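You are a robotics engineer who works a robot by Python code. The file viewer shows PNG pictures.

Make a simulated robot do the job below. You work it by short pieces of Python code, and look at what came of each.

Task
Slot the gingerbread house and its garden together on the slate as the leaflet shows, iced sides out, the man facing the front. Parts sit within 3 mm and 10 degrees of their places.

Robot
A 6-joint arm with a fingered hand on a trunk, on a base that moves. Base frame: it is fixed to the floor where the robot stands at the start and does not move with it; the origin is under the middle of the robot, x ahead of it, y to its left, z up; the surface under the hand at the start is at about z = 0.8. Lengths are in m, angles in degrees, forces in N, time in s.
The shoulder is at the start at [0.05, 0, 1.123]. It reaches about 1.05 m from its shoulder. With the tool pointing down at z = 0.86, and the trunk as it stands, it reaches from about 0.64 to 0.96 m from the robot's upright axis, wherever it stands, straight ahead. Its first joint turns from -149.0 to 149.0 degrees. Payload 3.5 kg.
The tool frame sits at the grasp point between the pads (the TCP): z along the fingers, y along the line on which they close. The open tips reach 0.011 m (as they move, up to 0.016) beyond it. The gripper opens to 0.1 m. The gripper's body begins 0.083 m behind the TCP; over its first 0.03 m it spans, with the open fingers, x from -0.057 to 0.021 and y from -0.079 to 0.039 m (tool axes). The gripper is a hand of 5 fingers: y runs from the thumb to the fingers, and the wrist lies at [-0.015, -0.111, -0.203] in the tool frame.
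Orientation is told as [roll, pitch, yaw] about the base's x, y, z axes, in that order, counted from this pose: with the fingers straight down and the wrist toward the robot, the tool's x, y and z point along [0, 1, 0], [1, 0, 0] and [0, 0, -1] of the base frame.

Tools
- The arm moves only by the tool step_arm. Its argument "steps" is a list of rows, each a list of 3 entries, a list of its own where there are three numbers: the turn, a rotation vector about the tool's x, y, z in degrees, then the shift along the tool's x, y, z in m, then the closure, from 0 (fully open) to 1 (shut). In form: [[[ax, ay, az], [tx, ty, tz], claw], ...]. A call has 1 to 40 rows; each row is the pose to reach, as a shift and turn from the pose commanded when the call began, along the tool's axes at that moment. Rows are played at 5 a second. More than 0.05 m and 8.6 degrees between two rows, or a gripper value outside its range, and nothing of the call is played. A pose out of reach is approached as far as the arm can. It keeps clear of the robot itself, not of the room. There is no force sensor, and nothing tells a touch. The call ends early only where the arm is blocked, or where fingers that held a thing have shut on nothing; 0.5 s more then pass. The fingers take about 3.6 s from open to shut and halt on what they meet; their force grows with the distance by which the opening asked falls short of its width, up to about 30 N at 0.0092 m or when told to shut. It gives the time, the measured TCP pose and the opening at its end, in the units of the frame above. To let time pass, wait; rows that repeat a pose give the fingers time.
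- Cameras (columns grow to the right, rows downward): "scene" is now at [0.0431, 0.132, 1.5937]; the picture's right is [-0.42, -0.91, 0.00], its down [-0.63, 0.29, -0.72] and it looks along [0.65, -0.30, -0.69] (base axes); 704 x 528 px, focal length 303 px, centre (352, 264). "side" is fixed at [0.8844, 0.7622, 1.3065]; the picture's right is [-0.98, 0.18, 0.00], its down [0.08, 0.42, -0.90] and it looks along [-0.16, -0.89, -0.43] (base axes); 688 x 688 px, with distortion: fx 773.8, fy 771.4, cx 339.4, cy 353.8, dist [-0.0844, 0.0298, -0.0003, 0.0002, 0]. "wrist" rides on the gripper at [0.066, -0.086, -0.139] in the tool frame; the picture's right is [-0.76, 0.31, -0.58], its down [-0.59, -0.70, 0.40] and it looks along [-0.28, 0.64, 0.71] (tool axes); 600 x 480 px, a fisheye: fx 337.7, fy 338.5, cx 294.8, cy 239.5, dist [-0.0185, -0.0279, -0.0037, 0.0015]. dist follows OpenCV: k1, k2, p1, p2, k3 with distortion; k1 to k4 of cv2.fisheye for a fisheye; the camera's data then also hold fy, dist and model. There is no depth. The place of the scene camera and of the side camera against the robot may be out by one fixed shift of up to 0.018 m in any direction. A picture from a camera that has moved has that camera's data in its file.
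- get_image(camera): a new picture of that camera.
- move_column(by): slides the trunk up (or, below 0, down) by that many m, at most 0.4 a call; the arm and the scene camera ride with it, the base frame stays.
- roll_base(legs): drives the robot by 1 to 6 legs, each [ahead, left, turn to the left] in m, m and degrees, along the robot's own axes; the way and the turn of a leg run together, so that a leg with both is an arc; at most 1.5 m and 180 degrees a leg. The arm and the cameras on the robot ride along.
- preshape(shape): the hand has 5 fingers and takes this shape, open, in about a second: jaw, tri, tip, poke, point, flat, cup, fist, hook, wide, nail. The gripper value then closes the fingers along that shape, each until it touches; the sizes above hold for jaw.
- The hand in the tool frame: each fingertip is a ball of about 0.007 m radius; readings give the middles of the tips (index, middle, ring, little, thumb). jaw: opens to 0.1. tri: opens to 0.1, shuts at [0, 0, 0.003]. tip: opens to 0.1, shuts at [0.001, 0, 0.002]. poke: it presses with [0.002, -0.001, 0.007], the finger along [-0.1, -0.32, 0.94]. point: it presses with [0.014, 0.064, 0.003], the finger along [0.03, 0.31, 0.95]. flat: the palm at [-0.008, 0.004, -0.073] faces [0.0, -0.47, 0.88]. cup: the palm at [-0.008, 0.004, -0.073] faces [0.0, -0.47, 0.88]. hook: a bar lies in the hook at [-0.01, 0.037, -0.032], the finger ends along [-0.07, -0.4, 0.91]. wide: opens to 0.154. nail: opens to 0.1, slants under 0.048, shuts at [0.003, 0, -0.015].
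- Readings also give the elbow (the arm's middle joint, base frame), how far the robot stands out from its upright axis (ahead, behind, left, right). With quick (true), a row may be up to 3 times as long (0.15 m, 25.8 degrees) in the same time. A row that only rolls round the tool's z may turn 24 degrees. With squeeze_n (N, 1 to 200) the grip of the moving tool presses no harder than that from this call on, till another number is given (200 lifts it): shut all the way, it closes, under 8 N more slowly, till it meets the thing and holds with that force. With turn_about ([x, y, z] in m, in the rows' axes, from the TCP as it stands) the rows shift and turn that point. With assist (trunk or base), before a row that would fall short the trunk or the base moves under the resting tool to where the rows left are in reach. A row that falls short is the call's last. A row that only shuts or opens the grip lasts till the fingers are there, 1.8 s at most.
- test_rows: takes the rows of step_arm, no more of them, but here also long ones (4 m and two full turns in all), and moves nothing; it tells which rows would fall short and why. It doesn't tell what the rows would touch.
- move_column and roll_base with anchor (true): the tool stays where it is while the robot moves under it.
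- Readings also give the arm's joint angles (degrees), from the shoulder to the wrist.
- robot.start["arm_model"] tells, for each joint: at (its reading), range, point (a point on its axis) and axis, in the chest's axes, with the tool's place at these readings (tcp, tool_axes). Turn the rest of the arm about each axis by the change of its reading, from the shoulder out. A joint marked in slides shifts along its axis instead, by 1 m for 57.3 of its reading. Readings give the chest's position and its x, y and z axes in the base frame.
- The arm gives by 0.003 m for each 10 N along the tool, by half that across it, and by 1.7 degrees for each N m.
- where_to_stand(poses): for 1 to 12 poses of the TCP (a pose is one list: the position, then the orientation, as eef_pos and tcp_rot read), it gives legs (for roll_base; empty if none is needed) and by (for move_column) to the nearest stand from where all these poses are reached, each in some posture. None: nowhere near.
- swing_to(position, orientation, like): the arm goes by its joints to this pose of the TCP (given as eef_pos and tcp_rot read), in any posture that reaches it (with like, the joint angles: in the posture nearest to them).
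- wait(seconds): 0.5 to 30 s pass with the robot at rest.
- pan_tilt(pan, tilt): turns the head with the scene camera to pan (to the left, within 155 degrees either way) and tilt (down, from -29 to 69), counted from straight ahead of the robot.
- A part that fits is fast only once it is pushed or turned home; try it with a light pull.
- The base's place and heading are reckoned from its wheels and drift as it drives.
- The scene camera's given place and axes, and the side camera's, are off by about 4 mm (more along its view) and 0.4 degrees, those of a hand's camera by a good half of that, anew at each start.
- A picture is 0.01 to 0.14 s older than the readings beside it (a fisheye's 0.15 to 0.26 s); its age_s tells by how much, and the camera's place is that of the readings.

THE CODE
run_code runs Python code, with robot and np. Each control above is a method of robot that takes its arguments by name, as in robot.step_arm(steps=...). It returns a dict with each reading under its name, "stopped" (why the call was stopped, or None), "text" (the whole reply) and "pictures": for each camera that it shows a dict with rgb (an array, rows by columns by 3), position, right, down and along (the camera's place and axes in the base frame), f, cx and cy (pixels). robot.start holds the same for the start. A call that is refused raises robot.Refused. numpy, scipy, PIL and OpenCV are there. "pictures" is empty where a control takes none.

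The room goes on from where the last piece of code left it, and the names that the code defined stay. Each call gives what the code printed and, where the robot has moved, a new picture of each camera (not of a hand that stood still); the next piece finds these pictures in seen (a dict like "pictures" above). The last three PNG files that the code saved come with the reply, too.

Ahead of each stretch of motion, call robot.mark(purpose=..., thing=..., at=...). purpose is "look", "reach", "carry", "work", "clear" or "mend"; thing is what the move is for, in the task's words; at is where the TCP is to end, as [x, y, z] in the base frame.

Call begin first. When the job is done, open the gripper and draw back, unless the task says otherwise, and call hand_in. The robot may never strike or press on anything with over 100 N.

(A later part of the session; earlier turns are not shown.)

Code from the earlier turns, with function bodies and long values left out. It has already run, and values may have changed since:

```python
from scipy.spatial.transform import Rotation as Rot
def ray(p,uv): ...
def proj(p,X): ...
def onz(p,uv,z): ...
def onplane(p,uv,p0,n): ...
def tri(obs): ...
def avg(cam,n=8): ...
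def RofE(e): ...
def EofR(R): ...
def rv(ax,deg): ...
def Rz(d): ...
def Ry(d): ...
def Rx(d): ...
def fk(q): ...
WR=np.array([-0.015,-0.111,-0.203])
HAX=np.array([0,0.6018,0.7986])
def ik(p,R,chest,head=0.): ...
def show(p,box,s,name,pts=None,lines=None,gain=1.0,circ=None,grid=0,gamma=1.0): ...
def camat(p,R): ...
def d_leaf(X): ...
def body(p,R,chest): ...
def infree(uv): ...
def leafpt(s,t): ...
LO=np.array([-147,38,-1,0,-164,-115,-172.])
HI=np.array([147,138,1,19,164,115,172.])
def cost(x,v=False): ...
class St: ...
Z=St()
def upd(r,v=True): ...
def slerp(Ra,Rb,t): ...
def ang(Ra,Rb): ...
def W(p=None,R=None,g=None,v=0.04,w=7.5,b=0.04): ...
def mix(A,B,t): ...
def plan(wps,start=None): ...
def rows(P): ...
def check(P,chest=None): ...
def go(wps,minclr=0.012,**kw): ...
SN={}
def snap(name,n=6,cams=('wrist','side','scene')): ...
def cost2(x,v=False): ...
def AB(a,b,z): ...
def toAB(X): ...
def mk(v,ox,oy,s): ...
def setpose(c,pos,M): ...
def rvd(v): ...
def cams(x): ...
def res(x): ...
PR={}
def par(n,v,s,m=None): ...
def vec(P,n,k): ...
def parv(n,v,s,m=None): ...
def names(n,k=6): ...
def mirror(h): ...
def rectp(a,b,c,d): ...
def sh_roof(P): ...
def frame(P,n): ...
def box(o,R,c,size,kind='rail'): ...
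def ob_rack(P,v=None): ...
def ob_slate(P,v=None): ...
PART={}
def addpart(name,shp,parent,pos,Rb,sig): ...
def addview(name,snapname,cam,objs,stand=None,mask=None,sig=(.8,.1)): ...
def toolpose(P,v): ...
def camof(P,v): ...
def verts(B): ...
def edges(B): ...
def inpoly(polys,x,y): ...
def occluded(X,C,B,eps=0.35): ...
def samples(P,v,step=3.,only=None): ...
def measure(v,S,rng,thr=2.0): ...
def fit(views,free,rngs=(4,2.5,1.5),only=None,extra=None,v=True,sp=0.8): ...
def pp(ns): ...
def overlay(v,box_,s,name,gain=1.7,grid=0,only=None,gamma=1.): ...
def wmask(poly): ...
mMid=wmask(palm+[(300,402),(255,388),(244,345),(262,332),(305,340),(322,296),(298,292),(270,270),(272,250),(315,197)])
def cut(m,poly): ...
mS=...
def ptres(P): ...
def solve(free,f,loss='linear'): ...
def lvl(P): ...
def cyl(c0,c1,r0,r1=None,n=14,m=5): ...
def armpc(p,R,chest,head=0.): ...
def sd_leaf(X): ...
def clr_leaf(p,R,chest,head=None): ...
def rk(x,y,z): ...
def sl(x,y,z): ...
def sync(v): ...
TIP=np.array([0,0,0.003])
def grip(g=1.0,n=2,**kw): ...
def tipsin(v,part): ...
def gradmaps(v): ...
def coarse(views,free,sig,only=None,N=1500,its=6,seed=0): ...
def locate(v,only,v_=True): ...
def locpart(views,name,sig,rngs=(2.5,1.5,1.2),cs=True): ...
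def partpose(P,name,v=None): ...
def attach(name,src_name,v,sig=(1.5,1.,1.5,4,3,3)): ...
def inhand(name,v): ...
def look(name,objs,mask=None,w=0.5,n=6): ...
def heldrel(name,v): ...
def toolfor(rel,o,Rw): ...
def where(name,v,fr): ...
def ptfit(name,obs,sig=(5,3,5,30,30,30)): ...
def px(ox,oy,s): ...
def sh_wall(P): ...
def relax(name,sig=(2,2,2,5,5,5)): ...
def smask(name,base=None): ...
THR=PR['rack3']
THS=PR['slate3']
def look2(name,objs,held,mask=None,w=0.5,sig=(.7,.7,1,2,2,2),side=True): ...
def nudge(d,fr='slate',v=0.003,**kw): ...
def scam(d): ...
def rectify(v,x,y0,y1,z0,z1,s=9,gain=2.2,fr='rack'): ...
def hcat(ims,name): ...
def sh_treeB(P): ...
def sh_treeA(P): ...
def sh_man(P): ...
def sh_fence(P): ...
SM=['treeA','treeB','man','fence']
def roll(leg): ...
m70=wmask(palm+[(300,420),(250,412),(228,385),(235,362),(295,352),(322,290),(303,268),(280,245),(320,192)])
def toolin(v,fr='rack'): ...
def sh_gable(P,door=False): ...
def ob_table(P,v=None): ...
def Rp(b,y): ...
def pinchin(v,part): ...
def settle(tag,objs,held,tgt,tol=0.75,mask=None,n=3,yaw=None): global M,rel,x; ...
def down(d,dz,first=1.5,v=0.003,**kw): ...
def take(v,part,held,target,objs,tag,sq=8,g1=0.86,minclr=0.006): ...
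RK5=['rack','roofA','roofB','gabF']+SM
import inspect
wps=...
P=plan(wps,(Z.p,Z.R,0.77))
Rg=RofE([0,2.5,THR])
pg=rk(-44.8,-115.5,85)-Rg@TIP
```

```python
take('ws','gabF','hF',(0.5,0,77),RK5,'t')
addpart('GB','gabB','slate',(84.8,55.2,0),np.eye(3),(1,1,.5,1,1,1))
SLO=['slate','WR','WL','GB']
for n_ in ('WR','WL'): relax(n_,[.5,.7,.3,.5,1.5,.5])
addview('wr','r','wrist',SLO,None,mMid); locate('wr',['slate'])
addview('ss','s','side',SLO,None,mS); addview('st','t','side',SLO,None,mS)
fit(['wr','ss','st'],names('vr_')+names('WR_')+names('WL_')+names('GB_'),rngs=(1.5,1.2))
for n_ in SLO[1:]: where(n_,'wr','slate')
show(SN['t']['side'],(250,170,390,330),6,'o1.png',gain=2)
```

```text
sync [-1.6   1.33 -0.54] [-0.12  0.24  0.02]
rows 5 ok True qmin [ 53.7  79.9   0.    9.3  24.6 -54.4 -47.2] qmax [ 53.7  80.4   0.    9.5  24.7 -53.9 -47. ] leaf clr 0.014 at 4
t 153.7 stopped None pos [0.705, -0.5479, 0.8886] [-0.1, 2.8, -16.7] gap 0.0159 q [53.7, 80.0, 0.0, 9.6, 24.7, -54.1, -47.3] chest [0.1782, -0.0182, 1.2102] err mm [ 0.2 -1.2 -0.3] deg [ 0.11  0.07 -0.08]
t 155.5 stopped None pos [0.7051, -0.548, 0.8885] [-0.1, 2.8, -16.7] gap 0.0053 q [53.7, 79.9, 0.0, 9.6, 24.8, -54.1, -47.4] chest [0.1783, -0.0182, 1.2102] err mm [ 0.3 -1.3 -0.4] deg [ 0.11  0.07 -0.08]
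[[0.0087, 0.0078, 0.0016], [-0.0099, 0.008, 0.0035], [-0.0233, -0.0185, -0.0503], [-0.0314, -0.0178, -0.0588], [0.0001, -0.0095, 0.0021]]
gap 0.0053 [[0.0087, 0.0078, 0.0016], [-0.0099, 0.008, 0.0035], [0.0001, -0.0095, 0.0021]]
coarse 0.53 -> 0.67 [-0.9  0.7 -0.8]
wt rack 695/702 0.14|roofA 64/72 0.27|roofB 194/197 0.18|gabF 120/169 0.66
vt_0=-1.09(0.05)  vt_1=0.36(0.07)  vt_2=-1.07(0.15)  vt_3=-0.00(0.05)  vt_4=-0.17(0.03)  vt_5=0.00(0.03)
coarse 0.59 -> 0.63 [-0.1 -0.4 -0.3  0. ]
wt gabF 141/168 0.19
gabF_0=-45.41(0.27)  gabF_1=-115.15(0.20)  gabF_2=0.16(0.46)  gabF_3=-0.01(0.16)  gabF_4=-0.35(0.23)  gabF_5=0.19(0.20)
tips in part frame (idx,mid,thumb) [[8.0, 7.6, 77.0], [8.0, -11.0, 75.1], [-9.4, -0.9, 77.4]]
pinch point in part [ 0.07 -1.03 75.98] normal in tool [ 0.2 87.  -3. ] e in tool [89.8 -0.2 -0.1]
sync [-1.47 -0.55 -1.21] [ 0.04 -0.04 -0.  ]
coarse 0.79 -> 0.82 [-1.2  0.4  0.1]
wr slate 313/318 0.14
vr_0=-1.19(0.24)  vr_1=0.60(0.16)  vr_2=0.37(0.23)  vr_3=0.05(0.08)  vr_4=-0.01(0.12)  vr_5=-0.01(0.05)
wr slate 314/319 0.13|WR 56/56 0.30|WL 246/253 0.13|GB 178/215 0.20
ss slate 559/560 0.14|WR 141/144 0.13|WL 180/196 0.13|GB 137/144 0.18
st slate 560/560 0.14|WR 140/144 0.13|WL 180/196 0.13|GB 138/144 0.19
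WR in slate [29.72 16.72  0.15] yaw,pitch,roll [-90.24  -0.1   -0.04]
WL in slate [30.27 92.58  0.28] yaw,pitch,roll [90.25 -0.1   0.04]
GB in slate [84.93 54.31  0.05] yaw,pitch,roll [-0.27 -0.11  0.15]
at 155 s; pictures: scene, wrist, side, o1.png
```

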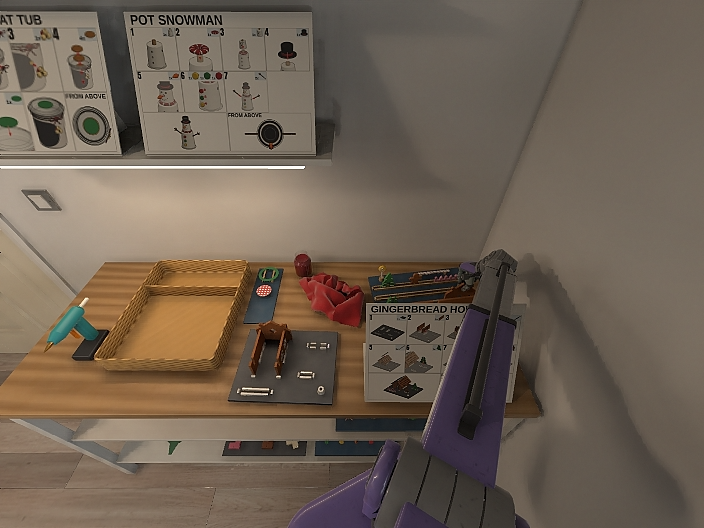

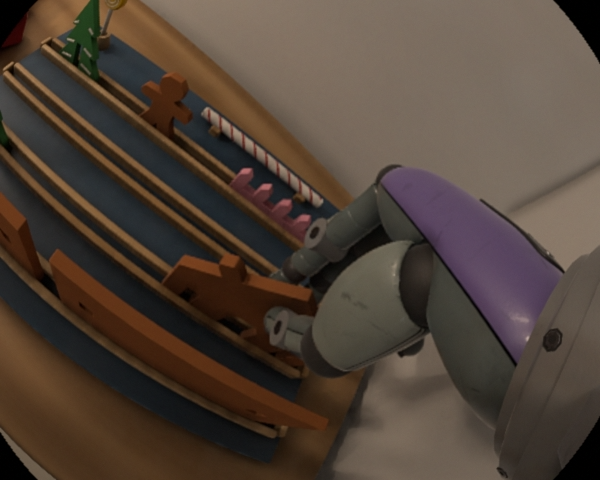

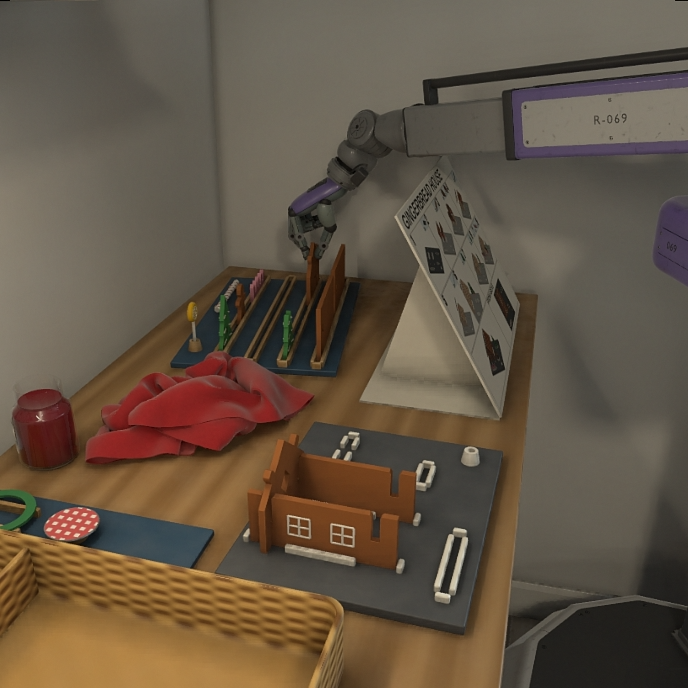

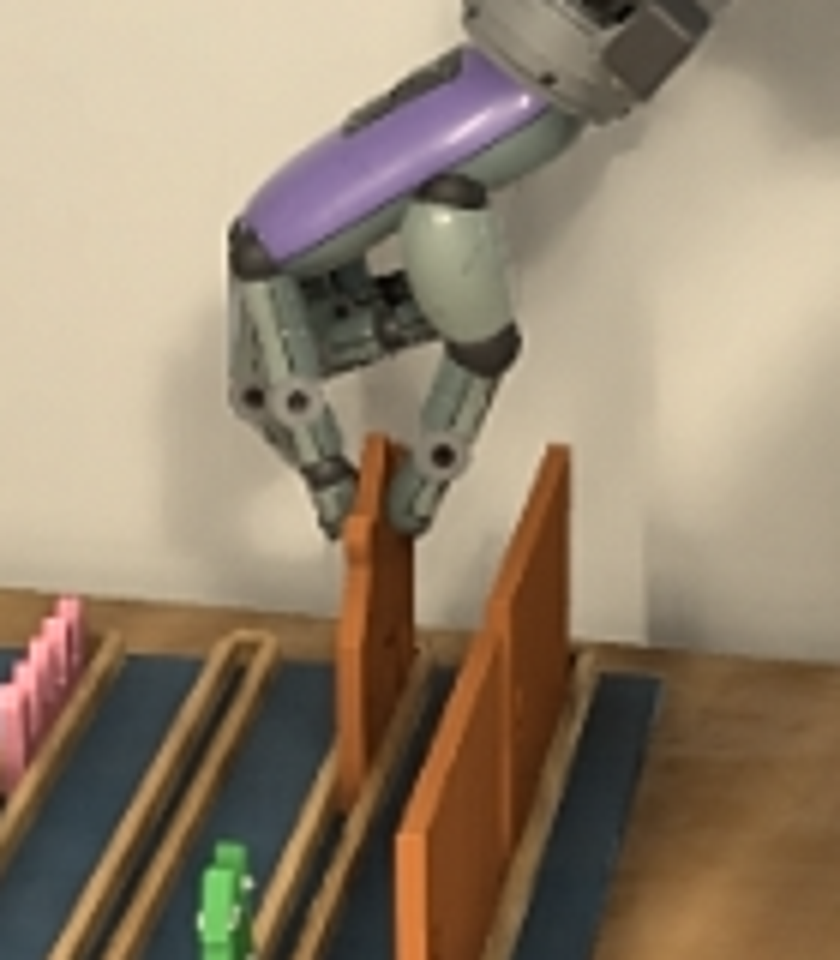

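```python
FIX=['rack','roofA','roofB','slate']; RK4=['rack','roofA','roofB']+SM
rel=heldrel('hF','wt')
Rw=Rz(THS+179.6)
pt,Rt=toolfor(rel,sl(-24,54.65,0),Rw); ph,_=toolfor(rel,sl(-24,54.65,72),Rw); p2,_=toolfor(rel,sl(-24,50,110),Rw)
print(EofR(Rt),toAB(pt),ik(pt,Rt,Z.chest),ik(ph,Rt,Z.chest),ik(p2,Rt,Z.chest))
wps=[W(Z.p+[0,0,0.02],v=0.006,b=0.005),W(Z.p+[0,0,0.115],v=0.025,b=0.02),W(AB(0.86,0.05,1.01),RofE([0,5,25]),b=0.06),W(AB(0.78,0.27,1.01),RofE([0,6,85]),b=0.06),W(p2,Rt,b=0.025),W(ph,Rt,v=0.01)]
P=plan(wps); check(P)
for p,R,g in P[::2]: print(np.round(toAB(p),3),np.round(EofR(R)),np.round(ik(p,R,Z.chest)),round(clr_leaf(p,R,Z.chest),3),np.round(frame(PR,'slate')[1].T@((p+R@rel[0])*1000-frame(PR,'slate')[0])))
```

```text
[ -0.1211   3.0139 152.5494] [0.5971 0.4498 0.8896] [ -13.3257   79.6656    0.        8.3707   22.3414 -105.4622 -138.2295] [ -13.3257   86.2551    0.        7.8642   23.1957 -111.5392 -135.5416] [ -12.9937   89.7836    0.        7.6175   23.6557 -114.9087 -134.3466]
rows 36 ok True qmin [ -13.3   79.8    0.     7.    22.6 -114.  -135.5] qmax [ 53.8  91.2   0.    9.4  31.3 -53.9 -43.2] leaf clr 0.013 at 0
[ 0.869 -0.199  0.889] [ -0.   3. -17.] [ 54.  80.   0.   9.  25. -54. -47.] 0.013 [ 269. -583.   -1.]
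[ 0.869 -0.199  0.898] [ -0.   3. -17.] [ 54.  81.   0.   9.  25. -55. -47.] 0.021 [ 269. -583.    9.]
[ 0.869 -0.199  0.918] [ -0.   3. -17.] [ 54.  82.   0.   9.  24. -56. -46.] 0.037 [ 269. -583.   28.]
[ 0.869 -0.199  0.965] [ -0.   3. -17.] [ 54.  87.   0.   9.  23. -60. -44.] 0.077 [ 269. -583.   76.]
[ 0.868 -0.17   1.004] [ -0.   3. -12.] [ 52.  90.   0.   8.  23. -65. -46.] 0.109 [ 266. -554.  114.]
[ 0.865 -0.091  1.006] [-0.  4.  1.] [ 47.  90.   0.   8.  26. -69. -53.] 0.112 [ 260. -476.  116.]
[ 0.862 -0.011  1.008] [-0.  4. 15.] [ 40.  91.   0.   7.  27. -73. -59.] 0.114 [ 254. -397.  119.]
[0.852 0.063 1.01 ] [-0.  5. 29.] [ 34.  91.   0.   7.  29. -77. -67.] 0.116 [ 241. -324.  120.]
[0.834 0.121 1.01 ] [-0.  5. 44.] [ 30.  91.   0.   7.  31. -83. -76.] 0.117 [ 221. -268.  120.]
[0.814 0.176 1.01 ] [-0.  6. 59.] [ 24.  91.   0.   7.  31. -88. -84.] 0.113 [ 200. -215.  120.]
[0.794 0.23  1.01 ] [-0.  6. 74.] [ 19.  91.   0.   8.  31. -93. -92.] 0.112 [ 179. -161.  120.]
[0.765 0.279 1.009] [ 0.  6. 89.] [  13.   91.    0.    8.   31.  -98. -100.] 0.112 [ 150. -114.  120.]
[0.728 0.32  1.007] [  0.   5. 104.] [   8.   91.    0.    8.   30. -102. -108.] 0.115 [112. -73. 118.]
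[0.687 0.359 1.005] [  0.   4. 119.] [   2.   90.    0.    7.   29. -107. -117.] 0.128 [ 70. -35. 115.]
[0.647 0.397 1.002] [  0.   4. 134.] [  -5.   90.    0.    7.   27. -111. -125.] 0.155 [ 28.   3. 113.]
[0.608 0.435 0.999] [ -0.   3. 148.] [ -11.   90.    0.    8.   24. -114. -132.] 0.19 [-12.  40. 110.]
[0.597 0.448 0.979] [ -0.   3. 153.] [ -13.   88.    0.    8.   23. -113. -135.] 0.196 [-24.  53.  89.]
[0.597 0.45  0.964] [ -0.   3. 153.] [ -13.   86.    0.    8.   23. -112. -135.] 0.192 [-24.  54.  74.]
at 155 s; pictures: none, as the robot has not moved
```

```python
robot.mark(purpose='carry',thing='front gable',at=pt.tolist())
ph,_=toolfor(rel,sl(-24,54.65,69),Rw); wps[-1]=W(ph,Rt,v=0.01)
go(wps)
(x,M),rel=look2('u',SLO+['hF'],'hF')
overlay('wu',(0,0,600,480),2,'o1.png',1.5)
```

```text
rows 36 ok True qmin [ -13.3   79.8    0.     7.    22.6 -114.1 -135.7] qmax [ 53.8  91.2   0.    9.4  31.3 -53.9 -43.2] leaf clr 0.013 at 0
t 163.7 stopped None pos [0.7357, 0.1548, 0.9612] [-0.1, 3.1, 152.5] gap 0.002 q [-13.0, 86.4, 0.0, 8.0, 23.1, -111.7, -136.0] chest [0.1803, -0.0167, 1.2095] err mm [ 4.5 -0.5  2.6] deg [-0.06 -0.07 -0.05]
gap 0.002 [[0.0092, 0.0065, 0.0021], [-0.0083, 0.0082, 0.0045], [-0.0003, -0.0098, 0.0029]]
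coarse 0.77 -> 0.79 [ 0.5  0.5 -0.1]
wu slate 396/433 0.24
vu_0=0.52(0.37)  vu_1=0.48(0.35)  vu_2=0.39(0.21)  vu_3=0.05(0.11)  vu_4=0.06(0.10)  vu_5=0.03(0.06)
coarse 0.49 -> 0.63 [-0.2 -0.4  0.6  0.9  0.4 -1.7]
wu hF 197/215 0.22
hF_0=0.05(0.14)  hF_1=-0.05(0.31)  hF_2=0.85(0.60)  hF_3=1.07(0.16)  hF_4=0.16(0.13)  hF_5=-1.99(0.16)
wu slate 389/438 0.34|WR 147/151 0.11|WL 119/121 0.11|GB 181/189 0.24|hF 198/217 0.25
su slate 547/549 0.14|WR 126/128 0.16|WL 177/190 0.15|GB 136/144 0.19|hF 137/146 0.25
pinch point in part [ 0.4  -1.07 76.74] normal in tool [ 1.9 87.2 -2. ] e in tool [88.  -1.9 -0.3]
hF in slate [-18.    54.88  71.38] yaw,pitch,roll [-178.66    0.94    0.07]
sync [ 4.04 -1.7   3.12] [ 0.24 -0.07 -0.01]
at 164 s; pictures: scene, wrist, side, o1.png
```

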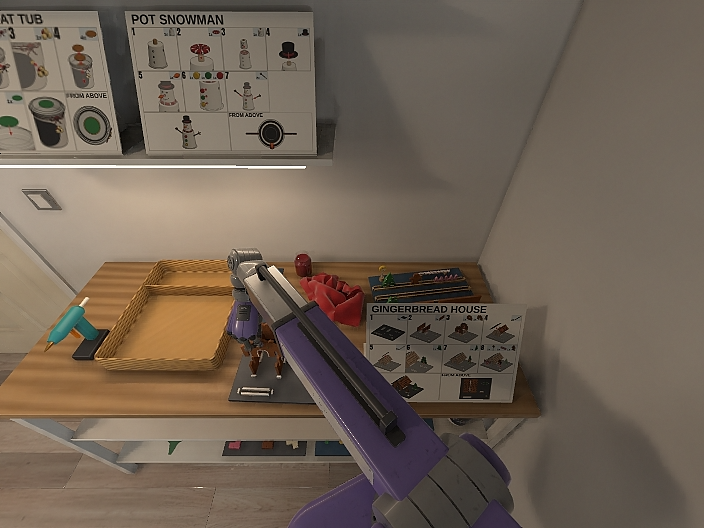

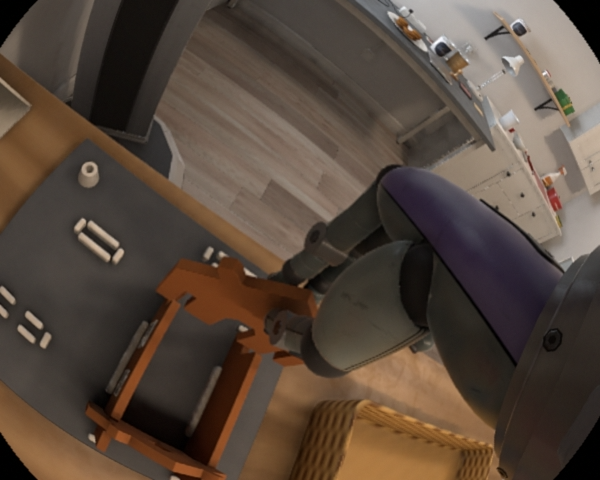

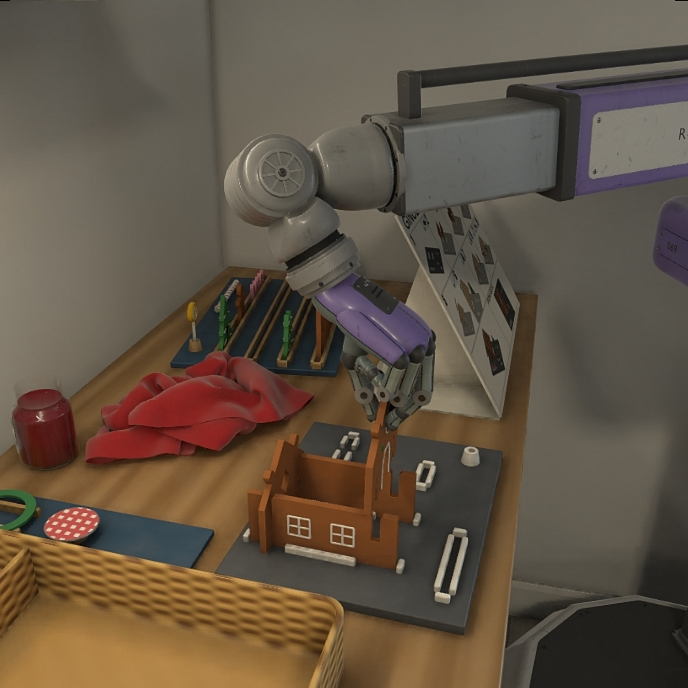

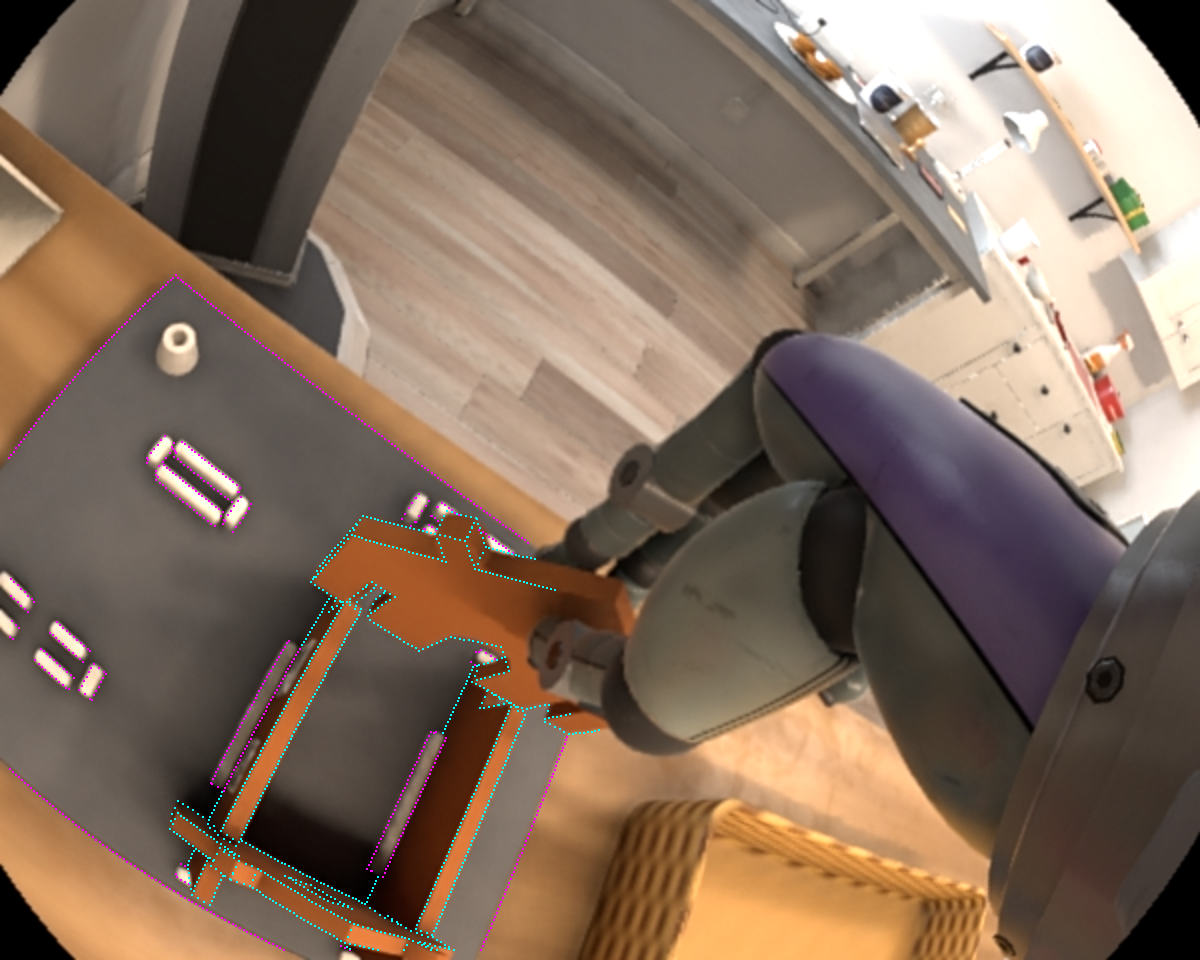

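```python
go([W(*toolfor(rel,sl(-23.9,54.65,63),Rw),v=0.004)])
(x,M),rel=look2('v',SLO+['hF'],'hF')
```

```text
rows 5 ok True qmin [ -12.9   85.4    0.     7.8   23.3 -111.6 -135.9] qmax [ -12.7   86.3    0.     7.9   24.5 -110.8 -134.6] leaf clr 0.186 at 4
t 165.6 stopped None pos [0.7324, 0.1562, 0.9523] [-0.5, 2.2, 150.5] gap 0.0024 q [-12.8, 85.4, 0.0, 7.8, 24.4, -110.7, -134.6] chest [0.1803, -0.0167, 1.2095] err mm [ 1.3  0.8 -1.1] deg [-0.01 -0.2  -0.28]
gap 0.0021 [[0.0092, 0.0065, 0.0021], [-0.0096, 0.0073, 0.0021], [0.001, -0.0096, 0.0024]]
coarse 0.77 -> 0.77 [-0.2  0.3  0.1]
wv slate 401/424 0.24
vv_0=-0.07(0.36)  vv_1=0.17(0.33)  vv_2=0.10(0.21)  vv_3=0.01(0.11)  vv_4=0.12(0.10)  vv_5=0.02(0.07)
coarse 0.50 -> 0.63 [ 0.2 -0.   0.1 -1.3 -0.7  2. ]
wv hF 190/211 0.25
hF_0=0.47(0.15)  hF_1=-0.39(0.33)  hF_2=0.60(0.63)  hF_3=-0.40(0.16)  hF_4=-0.64(0.13)  hF_5=0.12(0.17)
wv slate 377/418 0.33|WR 162/169 0.09|WL 126/128 0.14|GB 150/159 0.26|hF 192/211 0.26
sv slate 542/543 0.14|WR 116/119 0.16|WL 173/184 0.15|GB 137/144 0.18|hF 152/155 0.26
pinch point in part [ 0.65 -1.41 76.43] normal in tool [-0.  86.6 -3.4] e in tool [89.6  0.   0.4]
hF in slate [-24.53  56.09  63.08] yaw,pitch,roll [177.44  -1.29  -0.94]
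sync [ 0.96  0.04 -0.23] [ 0.06 -0.18 -0.24]
at 166 s; pictures: scene, wrist, side
```

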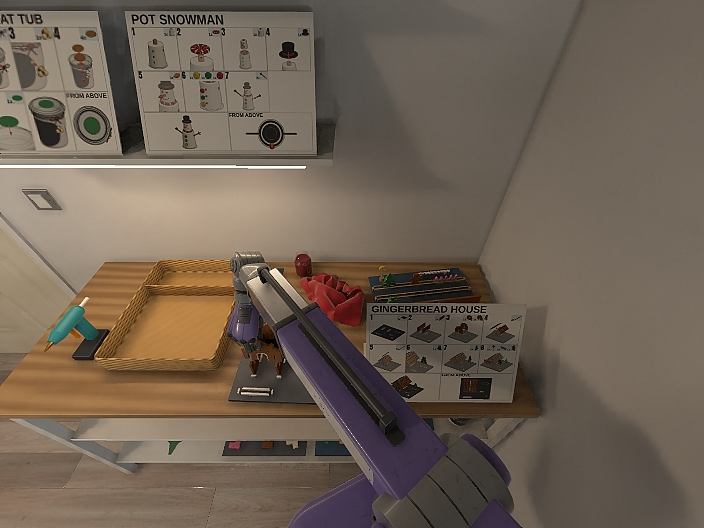

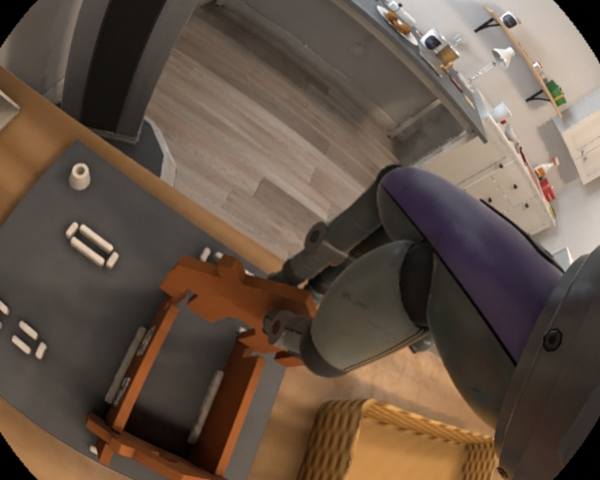

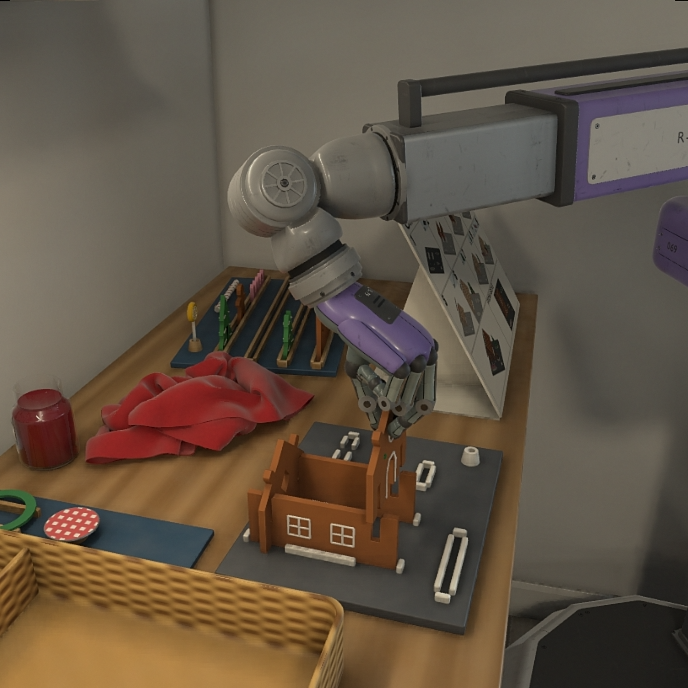

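```python
def relmix(a,b,t): return a[0]*(1-t)+b[0]*t, a[1]@Rot.from_rotvec(Rot.from_matrix(a[1].T@b[1]).as_rotvec()*t).as_matrix()
cur=[PR[n] for n in names('hF_')]
for n,v_ in zip(names('hF_'),[0.05,-0.05,0.85,1.07,0.16,-1.99]): PR[n]=v_
relu=heldrel('hF','wv')
for n,v_ in zip(names('hF_'),cur): PR[n]=v_
rm=relmix(rel,relu,0.3)
p1,R1=toolfor(rm,sl(-24,54.65,60.8),Rw); p2,R2=toolfor(rm,sl(-24,54.65,36),Rw)
go([W(p1,R1,v=0.002,w=1.0,b=0.001),W(p2,R2,v=0.005)])
(x,M),rel=look2('w',SLO+['hF'],'hF')
```

```text
rows 9 ok True qmin [ -13.3   83.     0.     7.8   22.8 -110.6 -136.4] qmax [ -12.7   85.4    0.     7.9   24.4 -108.6 -134.6] leaf clr 0.183 at 8
t 168.2 stopped None pos [0.731, 0.156, 0.9257] [0.5, 2.7, 152.2] gap 0.0036 q [-13.4, 83.0, 0.0, 8.0, 22.6, -109.0, -136.6] chest [0.1803, -0.0166, 1.2095] err mm [ 0.   0.2 -0.5] deg [-0.16  0.41  0.09]
gap 0.0038 [[0.009, 0.0079, 0.0024], [-0.0096, 0.0073, 0.0021], [0.0, -0.0097, 0.0036]]
coarse 0.79 -> 0.79 [ 0.3  0.1 -0.1]
ww slate 435/449 0.19
vw_0=0.33(0.30)  vw_1=-0.13(0.25)  vw_2=0.20(0.19)  vw_3=0.04(0.10)  vw_4=0.08(0.10)  vw_5=0.07(0.06)
coarse 0.53 -> 0.61 [-0.2  0.2 -0.4  1.5  0.1  0.6]
ww hF 178/202 0.25
hF_0=0.04(0.15)  hF_1=0.03(0.36)  hF_2=0.63(0.71)  hF_3=1.22(0.17)  hF_4=-0.29(0.13)  hF_5=0.70(0.19)
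ww slate 415/444 0.35|WR 162/168 0.10|WL 108/110 0.17|GB 149/156 0.23|hF 174/199 0.25
sw slate 522/524 0.14|WR 107/112 0.18|WL 166/174 0.20|GB 136/144 0.18|hF 125/129 0.22
pinch point in part [ 0.21 -1.06 76.65] normal in tool [-0.7 88.  -1.8] e in tool [89.3  0.7  0.1]
hF in slate [-23.69  54.27  35.86] yaw,pitch,roll [178.51   0.83   0.17]
sync [-0.58 -0.12 -0.05] [0.05 0.35 0.23]
at 169 s; pictures: scene, wrist, side
```

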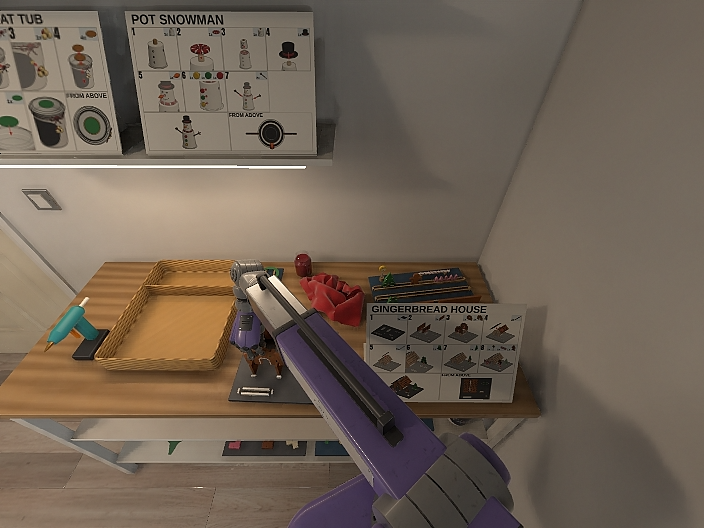

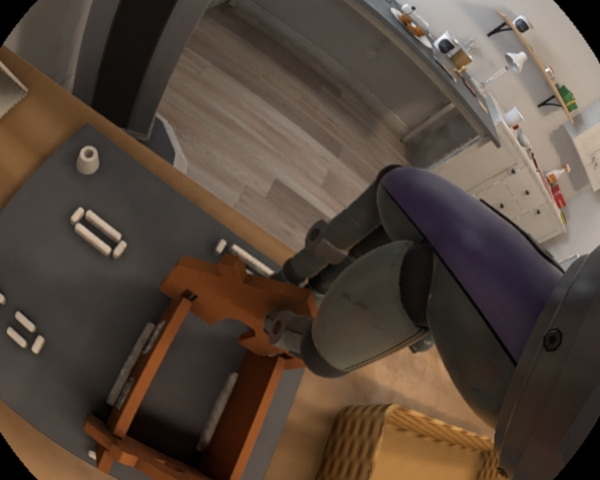

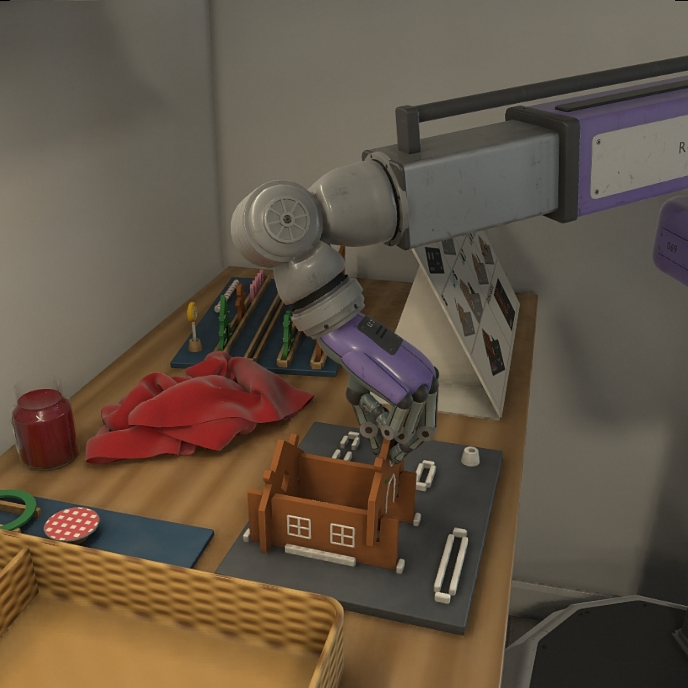

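```python
rm=relmix(rel,rm,0.4)
p1,R1=toolfor(rm,sl(-23.8,54.65,33),Rw); p2,R2=toolfor(rm,sl(-23.8,54.65,-0.5),Rw)
go([W(p1,R1,v=0.003,w=1.0,b=0.001),W(p2,R2,v=0.005)])
(x,M),rel=look2('x',SLO+['hF'],'hF',w=0)
overlay('sx',(220,400,440,600),5,'o1.png',1.5)
```

```text
rows 10 ok True qmin [ -13.2   79.6    0.     8.    22.5 -109.1 -138.5] qmax [ -13.2   82.9    0.     8.4   22.8 -106.3 -136.7] leaf clr 0.175 at 9
t 170.9 stopped None pos [0.7301, 0.1548, 0.8898] [0.5, 2.7, 152.9] gap 0.0038 q [-13.4, 79.7, 0.0, 8.4, 22.0, -106.3, -138.4] chest [0.1802, -0.0166, 1.2095] err mm [-1.2 -0.6  0.1] deg [-0.51 -0.19 -0.01]
gap 0.0038 [[0.0094, 0.0071, 0.0015], [-0.0096, 0.0073, 0.0021], [0.0, -0.0097, 0.0036]]
coarse 0.75 -> 0.78 [-0.4  0.7  0.3]
wx slate 470/479 0.22
vx_0=0.09(0.22)  vx_1=0.60(0.18)  vx_2=0.60(0.16)  vx_3=0.00(0.09)  vx_4=0.19(0.09)  vx_5=-0.03(0.06)
coarse 0.51 -> 0.52 [-0.  -0.1 -0.1 -0.3 -0.1 -0.2]
wx hF 157/182 0.25
hF_0=0.28(0.17)  hF_1=-0.80(0.40)  hF_2=0.05(0.73)  hF_3=0.52(0.21)  hF_4=-0.35(0.15)  hF_5=0.69(0.23)
wx slate 461/479 0.31|WR 184/196 0.41|WL 84/84 0.41|GB 121/129 0.21|hF 159/182 0.32
sx slate 473/473 0.15|WR 67/75 0.26|WL 168/173 0.25|GB 136/144 0.19|hF 91/92 0.16
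pinch point in part [ 0.44 -1.29 76.2 ] normal in tool [-0.2 87.8 -2.2] e in tool [89.7  0.2  0.2]
hF in slate [-23.16  53.88   0.51] yaw,pitch,roll [179.44   0.37   0.31]
sync [-0.07 -0.2   0.59] [-0.47 -0.02 -0.11]
at 171 s; pictures: scene, wrist, side, o1.png
```

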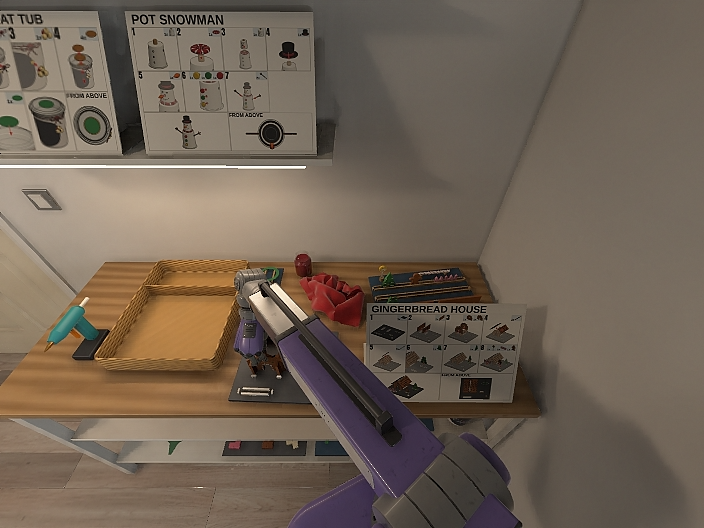

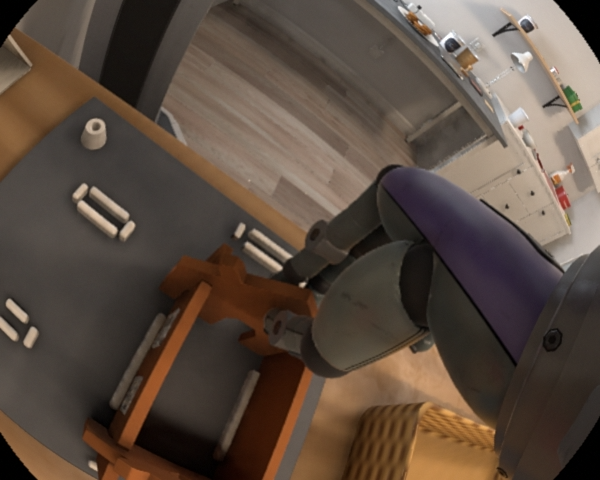

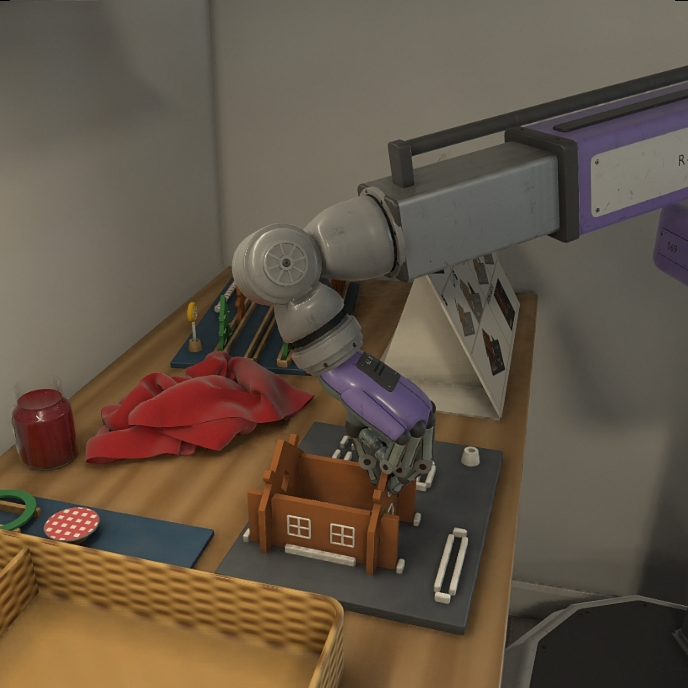

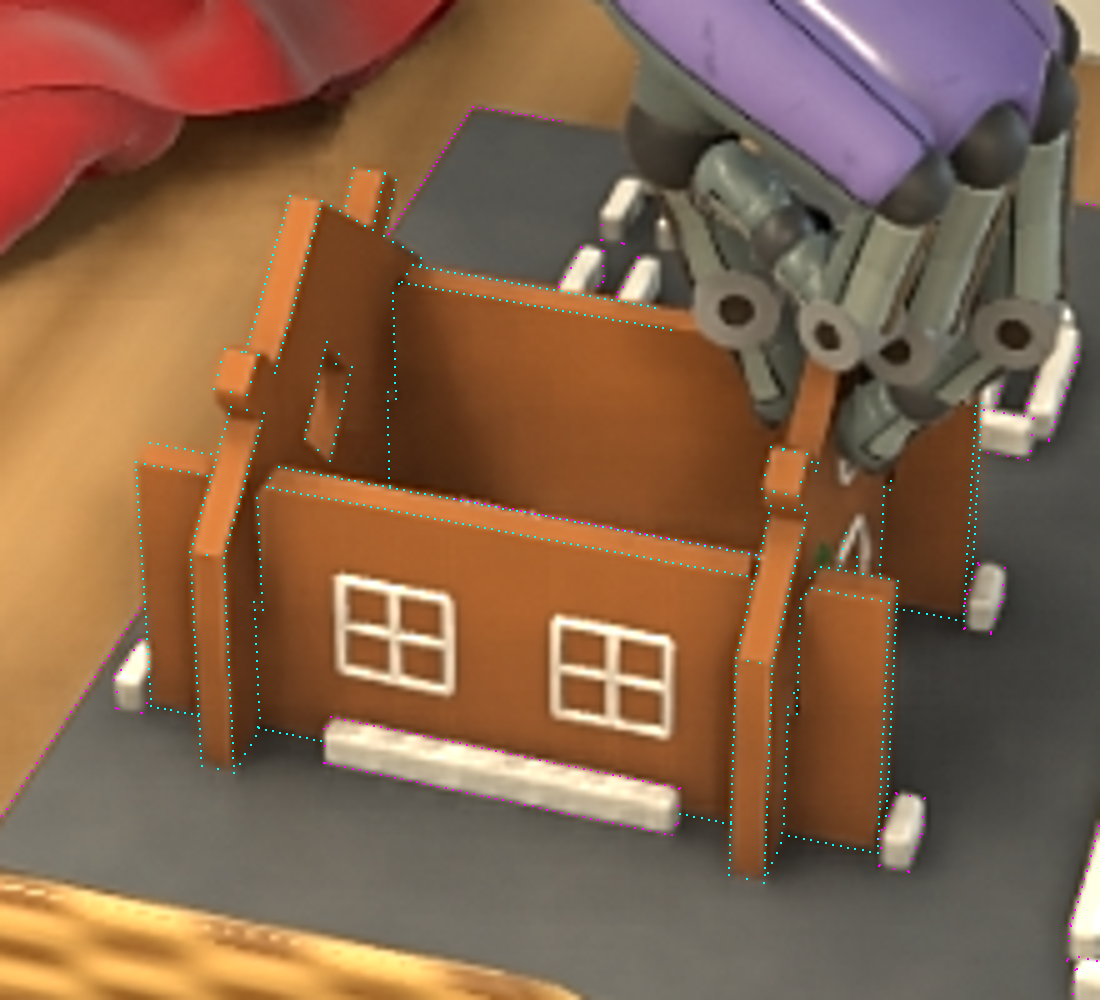

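```python
print(HAX,WR if not isinstance(WR,str) else None,TIP)
c40,s40=np.cos(np.radians(40.1)),np.sin(np.radians(40.1))
RS=Rz(THS); RR=Rz(THR)
Mr=np.array([[0,-s40,c40],[1,0,0],[0,c40,s40]]).T; Ml=np.array([[0,s40,c40],[-1,0,0],[0,-c40,s40]]).T
def roofo(M_,h=0,cx=30.8,cy=54.2):
    return np.array([cx,cy,99.5])+M_@np.array([3.5+h,0,-39.9-(84.1-36.9)])
def griprel(e,u,phi,beta=3.0,iced=True):
    # tool axes in the part frame
    z=np.array([0,-np.sin(np.radians(phi)),-np.cos(np.radians(phi))]); y=np.array([-1.,0,0]) if iced else np.array([1.,0,0]); T=np.c_[np.cross(y,z),y,z]@Rx(beta)
    p=np.array([0,e,u])/1000-T@TIP
    return -T.T@p,T.T
print(EofR(toolfor(griprel(0,70,0,3,False),rk(0,0,0),RR)[1]))
for nm,y0 in (('B',-84.8),('A',84.7)):
  for phi in (-40,-30,-20,-10,0,10,20,30,40):
    rl=griprel(0,66,phi); p,R=toolfor(rl,rk(-94.4,y0,0),RR); p2,R2=toolfor(rl,sl(*roofo(Mr)),RS@Mr)
    print(nm,phi,np.round(ik(p,R,Z.chest)),round(clr_leaf(p,R,Z.chest),3),np.round(toAB(p+R@WR),3),'|',np.round(ik(p2,R2,Z.chest)),np.round(toAB(p2+R2@WR),3))
print(robot.start['arm_model'])
```

```text
[0.     0.6018 0.7986] [-0.015 -0.111 -0.203] [0.    0.    0.003]
[  0.       3.     -16.6386]
B -40 [  52.   79.    0.   20.    8. -128.  134.] 0.003 [ 0.933 -0.283  1.046] | [-28.  77.   0.   3. -34. -67. -52.] [0.529 0.499 1.086]
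B -30 [  50.   80.    0.   18.    3. -124.  138.] 0.014 [ 0.928 -0.252  1.065] | [-26.  79.   0.   5. -28. -74. -51.] [0.561 0.513 1.099]
B -20 [  48.   80.    0.   17.   -3. -119.  142.] 0.022 [ 0.923 -0.218  1.078] | [-24.  80.   0.   6. -22. -81. -49.] [0.596 0.521 1.107]
B -10 [  45.   81.    0.   16.   -9. -115.  147.] 0.026 [ 0.918 -0.182  1.085] | [-22.  81.   0.   8. -16. -87. -46.] [0.633 0.526 1.112]
B 0 [  43.   80.    0.   15.  -15. -111.  152.] 0.026 [ 0.913 -0.145  1.086] | [-19.  81.   0.   9. -11. -93. -43.] [0.67  0.525 1.112]
B 10 [  40.   80.    0.   14.  -22. -108.  158.] 0.022 [ 0.907 -0.109  1.08 ] | [-17.  81.   0.  11.  -5. -98. -39.] [0.706 0.519 1.108]
B 20 [  38.   79.    0.   14.  -29. -105.  164.] 0.014 [ 0.902 -0.075  1.068] | [ -14.   81.    0.   12.    1. -102.  -35.] [0.741 0.509 1.1  ]
B 30 [  35.   77.    0.   13.  -36. -103.  171.] 0.002 [ 0.898 -0.043  1.05 ] | [ -12.   80.    0.   13.    7. -106.  -31.] [0.772 0.494 1.089]
B 40 [  33.   75.    0.   13.  -43. -102.  178.] -0.012 [ 0.894 -0.014  1.027] | [  -9.   79.    0.   14.   13. -110.  -25.] [0.801 0.475 1.074]
A -40 [  41.   77.    0.   15.   18. -125.  147.] 0.0 [ 0.908 -0.116  1.046] | [-28.  77.   0.   3. -34. -67. -52.] [0.529 0.499 1.086]
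A -30 [  38.   78.    0.   14.   12. -121.  151.] 0.012 [ 0.904 -0.084  1.065] | [-26.  79.   0.   5. -28. -74. -51.] [0.561 0.513 1.099]
A -20 [  36.   79.    0.   13.    5. -118.  156.] 0.02 [ 0.899 -0.05   1.078] | [-24.  80.   0.   6. -22. -81. -49.] [0.596 0.521 1.107]
A -10 [  33.   80.    0.   12.   -1. -115.  160.] 0.025 [ 0.894 -0.014  1.085] | [-22.  81.   0.   8. -16. -87. -46.] [0.633 0.526 1.112]
A 0 [  30.   80.    0.   12.   -8. -113.  166.] 0.025 [0.888 0.022 1.086] | [-19.  81.   0.   9. -11. -93. -43.] [0.67  0.525 1.112]
A 10 [  27.   79.    0.   11.  -15. -111.  171.] 0.021 [0.883 0.058 1.08 ] | [-17.  81.   0.  11.  -5. -98. -39.] [0.706 0.519 1.108]
A 20 [  24.   78.    0.   11.  -22. -110.  177.] 0.012 [0.878 0.093 1.068] | [ -14.   81.    0.   12.    1. -102.  -35.] [0.741 0.509 1.1  ]
A 30 [  21.   76.    0.   11.  -29. -110. -177.] 0.001 [0.873 0.125 1.05 ] | [ -12.   80.    0.   13.    7. -106.  -31.] [0.772 0.494 1.089]
A 40 [  19.   74.    0.   12.  -36. -111. -171.] -0.017 [0.869 0.153 1.027] | [  -9.   79.    0.   14.   13. -110.  -25.] [0.801 0.475 1.074]
{'at': [-33.09, 105.28, 0.0, 9.27, -19.97, -73.97, 33.23], 'range': [[-147.0, 147.0], [38.0, 138.0], [0.0, 0.0], [0.0, 19.0], [-164.0, 164.0], [-115.0, 115.0], [-172.0, 172.0]], 'point': [[0.0493, -0.0015, -0.1297], [0.0492, -0.0017, 0.0003], [0.3401, 0.1878, 0.0957], [0.487, 0.2834, 0.1438], [0.487, 0.2834, 0.1438], [0.5678, 0.3361, 0.1703], [0.607, 0.3362, 0.1184]], 'axis': [[0.0007, 0.0015, -1.0], [0.5459, -0.8379, -0.0009], [0.0, 0.0, 0.0], [0.8081, 0.5262, 0.2648], [0.8081, 0.5262, 0.2648], [0.4375, -0.8371, 0.3285], [0.6023, 0.0016, -0.7982]], 'slides': [False, False, False, True, False, False, False], 'tcp': [0.6792, 0.3515, -0.0325], 'tool_axes': [[-0.0001, 1.0, 0.0019], [1.0, 0.0001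, 0.0007], [0.0007, 0.0019, -1.0]]}
at 171 s; pictures: none, as the robot has not moved
```

```python
rlB=griprel(0,74,0,2.5); pg,Rg=toolfor(rlB,rk(-94.4,-84.8,0),RR)
print(EofR(Rg),toAB(pg))
wps=[W(Z.p+[0,0,0.045],g=0.72,v=0.015,b=0.012),W(AB(0.70,0.38,0.985),RofE([0,5,75]),w=12,b=0.06),W(AB(0.80,0.28,0.99),RofE([0,5,0]),w=12,b=0.06),W(AB(0.83,0.13,0.99),RofE([0,5,-70]),w=12,b=0.06),W(AB(0.82,-0.03,0.98),RofE([0,5,-135]),w=12,b=0.06),W(pg+[0,0,0.05],Rg@Rx(2),w=12,b=0.02),W(pg,Rg,v=0.012)]
P=plan(wps,(Z.p,Z.R,0.77)); check(P)
for p,R,g in P[::2]: print(np.round(toAB(p),3),np.round(EofR(R)),np.round(ik(p,R,Z.chest)),round(clr_leaf(p,R,Z.chest),3),np.round(toAB(p+R@WR),2))
```

```text
[  0.       2.5    163.3614] [ 0.8158 -0.1748  0.8856]
rows 38 ok True qmin [ -13.3   80.     0.     2.2  -32.  -113.4 -138. ] qmax [ 43.   89.1   0.   15.1  32.4 -57.2 151.9] leaf clr 0.031 at 37
[0.597 0.45  0.893] [  1.   3. 153.] [ -13.   80.    0.    8.   22. -107. -138.] 0.177 [0.7  0.46 1.1 ]
[0.597 0.45  0.917] [  1.   3. 153.] [ -13.   82.    0.    8.   22. -109. -137.] 0.181 [0.7  0.46 1.12]
[0.614 0.438 0.944] [  1.   3. 140.] [ -10.   85.    0.    8.   26. -107. -127.] 0.165 [0.72 0.43 1.15]
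[0.646 0.417 0.959] [  1.   4. 116.] [  -4.   86.    0.    6.   31.  -99. -110.] 0.134 [0.73 0.37 1.17]
[0.678 0.394 0.973] [ 0.  5. 92.] [  1.  87.   0.   5.  32. -89. -93.] 0.115 [0.74 0.32 1.18]
[0.71  0.368 0.983] [ 0.  5. 68.] [  4.  88.   0.   4.  31. -79. -75.] 0.106 [0.73 0.28 1.19]
[0.742 0.338 0.987] [ 0.  5. 44.] [  7.  89.   0.   3.  26. -69. -56.] 0.102 [0.72 0.25 1.2 ]
[0.773 0.305 0.989] [-0.  5. 20.] [  8.  89.   0.   2.  17. -61. -32.] 0.101 [0.72 0.23 1.2 ]
[0.797 0.266 0.99 ] [ 0.  5. -4.] [  9.  89.   0.   2.   3. -57.  -6.] 0.102 [0.72 0.22 1.2 ]
[0.812 0.219 0.99 ] [  0.   5. -29.] [ 11.  89.   0.   2. -11. -59.  21.] 0.102 [0.72 0.21 1.2 ]
[0.822 0.167 0.99 ] [ -0.   5. -53.] [ 12.  89.   0.   3. -22. -65.  45.] 0.101 [0.73 0.2  1.2 ]
[0.827 0.113 0.988] [  0.   5. -77.] [ 15.  89.   0.   4. -29. -75.  66.] 0.1 [0.76 0.18 1.2 ]
[0.825 0.054 0.985] [   0.    5. -101.] [ 19.  89.   0.   5. -32. -85.  84.] 0.098 [0.79 0.14 1.2 ]
[ 0.822 -0.005  0.98 ] [  -0.    5. -125.] [ 24.  88.   0.   7. -31. -94. 100.] 0.094 [0.82 0.09 1.19]
[ 0.819 -0.062  0.969] [  -0.    5. -149.] [  30.   87.    0.   10.  -29. -103.  116.] 0.087 [0.86 0.02 1.18]
[ 0.817 -0.119  0.953] [  -0.    5. -173.] [  36.   86.    0.   12.  -23. -109.  133.] 0.077 [ 0.89 -0.06  1.16]
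[ 0.816 -0.169  0.934] [ -0.   4. 166.] [  42.   85.    0.   14.  -16. -113.  149.] 0.064 [ 0.91 -0.14  1.14]
[ 0.816 -0.175  0.907] [  0.   3. 163.] [  43.   83.    0.   15.  -15. -113.  151.] 0.046 [ 0.91 -0.15  1.12]
[ 0.816 -0.175  0.888] [  0.   3. 163.] [  43.   81.    0.   15.  -16. -112.  152.] 0.033 [ 0.91 -0.15  1.1 ]
at 171 s; pictures: none, as the robot has not moved
```

```python
robot.mark(purpose='clear',thing='front gable',at=(Z.p+[0,0,0.045]).tolist())
grip(0.77,1)
snap('y',4,('wrist','side'))
robot.mark(purpose='reach',thing='roof plate',at=pg.tolist())
t=robot.test_rows(steps=rows(plan(wps))); print(t['text'][:400])
go(wps,quick=True)
look('z',RK4,mask=m70)
relax('roofB',[1,2,.5,1,3,1]); locpart(['wz'],'roofB',[.7,.7,0,0,1.5,.5]); tipsin('wz','roofB'); print(pinchin('wz','roofB')[0]); toolin('wz')
overlay('wz',(0,0,600,480),2,'o1.png',1.7)
```

```text
t 172.7 stopped None pos [0.7317, 0.1543, 0.8893] [0.6, 2.7, 152.8] gap 0.0222 q [-13.3, 79.7, 0.0, 8.4, 22.0, -106.2, -138.4] chest [0.1802, -0.0167, 1.2095] err mm [ 0.5 -1.  -1. ] deg [-0.13 -0.13  0.  ]
[[0.0088, 0.0194, 0.0043], [-0.0087, 0.0191, 0.0027], [-0.023, -0.0168, -0.0435], [-0.0335, -0.0157, -0.052], [0.0, -0.0187, 0.0031]]
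would fall short: row 19, 20, 21, 22, 23, 24, 25, 26, 27, 28, 29, 30, 31, 32, 33, 34, 35, 36, 37, 38 (row 19: joint 5 at its end (1 is at the shoulder); short by 0.016 m and 204.0 degrees; another posture of the arm reaches the last pose; with assist the robot looks for a place from which the rows are in reach)
fingertips at the last pose, as now bent (base frame): [[0.644, -0.506, 0.877], [0.649,
rows 38 ok True qmin [ -13.3   80.     0.     2.2  -32.  -113.4 -138. ] qmax [ 43.   89.1   0.   15.1  32.4 -57.2 151.9] leaf clr 0.031 at 37
t 181.5 stopped None pos [0.6639, -0.5028, 0.8822] [-0.4, 2.4, 163.1] gap 0.0263 q [42.8, 80.7, 0.0, 15.1, -15.3, -111.8, 152.0] chest [0.1798, -0.0171, 1.2093] err mm [-1.6  0.4 -3.4] deg [ 0.41 -0.02 -0.24]
gap 0.0263 [[0.009, 0.0212, 0.0039], [-0.009, 0.021, 0.0046], [0.0002, -0.0211, 0.0024]]
coarse 0.72 -> 0.74 [-0.3 -0.2 -0.1]
wz rack 454/517 0.22|roofA 85/87 0.24|roofB 100/107 0.14
vz_0=-0.41(0.11)  vz_1=0.05(0.08)  vz_2=-0.86(0.21)  vz_3=0.04(0.05)  vz_4=0.11(0.09)  vz_5=-0.07(0.03)
coarse 0.61 -> 0.61 [ 0.3 -0.  -0.1 -0.1]
wz roofB 102/107 0.11
roofB_0=-94.70(0.53)  roofB_1=-84.99(0.26)  roofB_2=-0.08(0.46)  roofB_3=0.08(0.25)  roofB_4=-0.32(0.39)  roofB_5=-0.13(0.21)
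tips in part frame (idx,mid,thumb) [[-23.0, -8.1, 68.1], [-22.8, 9.9, 67.5], [19.2, 0.6, 71.2]]
[-1.8507  0.8197 69.5201]
tip mid in rack [-96.9 -84.3  69.7] E [ -0.5   2.4 179.8] tips [[-118.1, -93.2, 67.9], [-117.8, -75.2, 67.3], [-81.3, -62.2, 114.4], [-84.4, -51.1, 122.7], [-75.9, -84.6, 71.2]]
at 182 s; pictures: scene, wrist, side, o1.png
```

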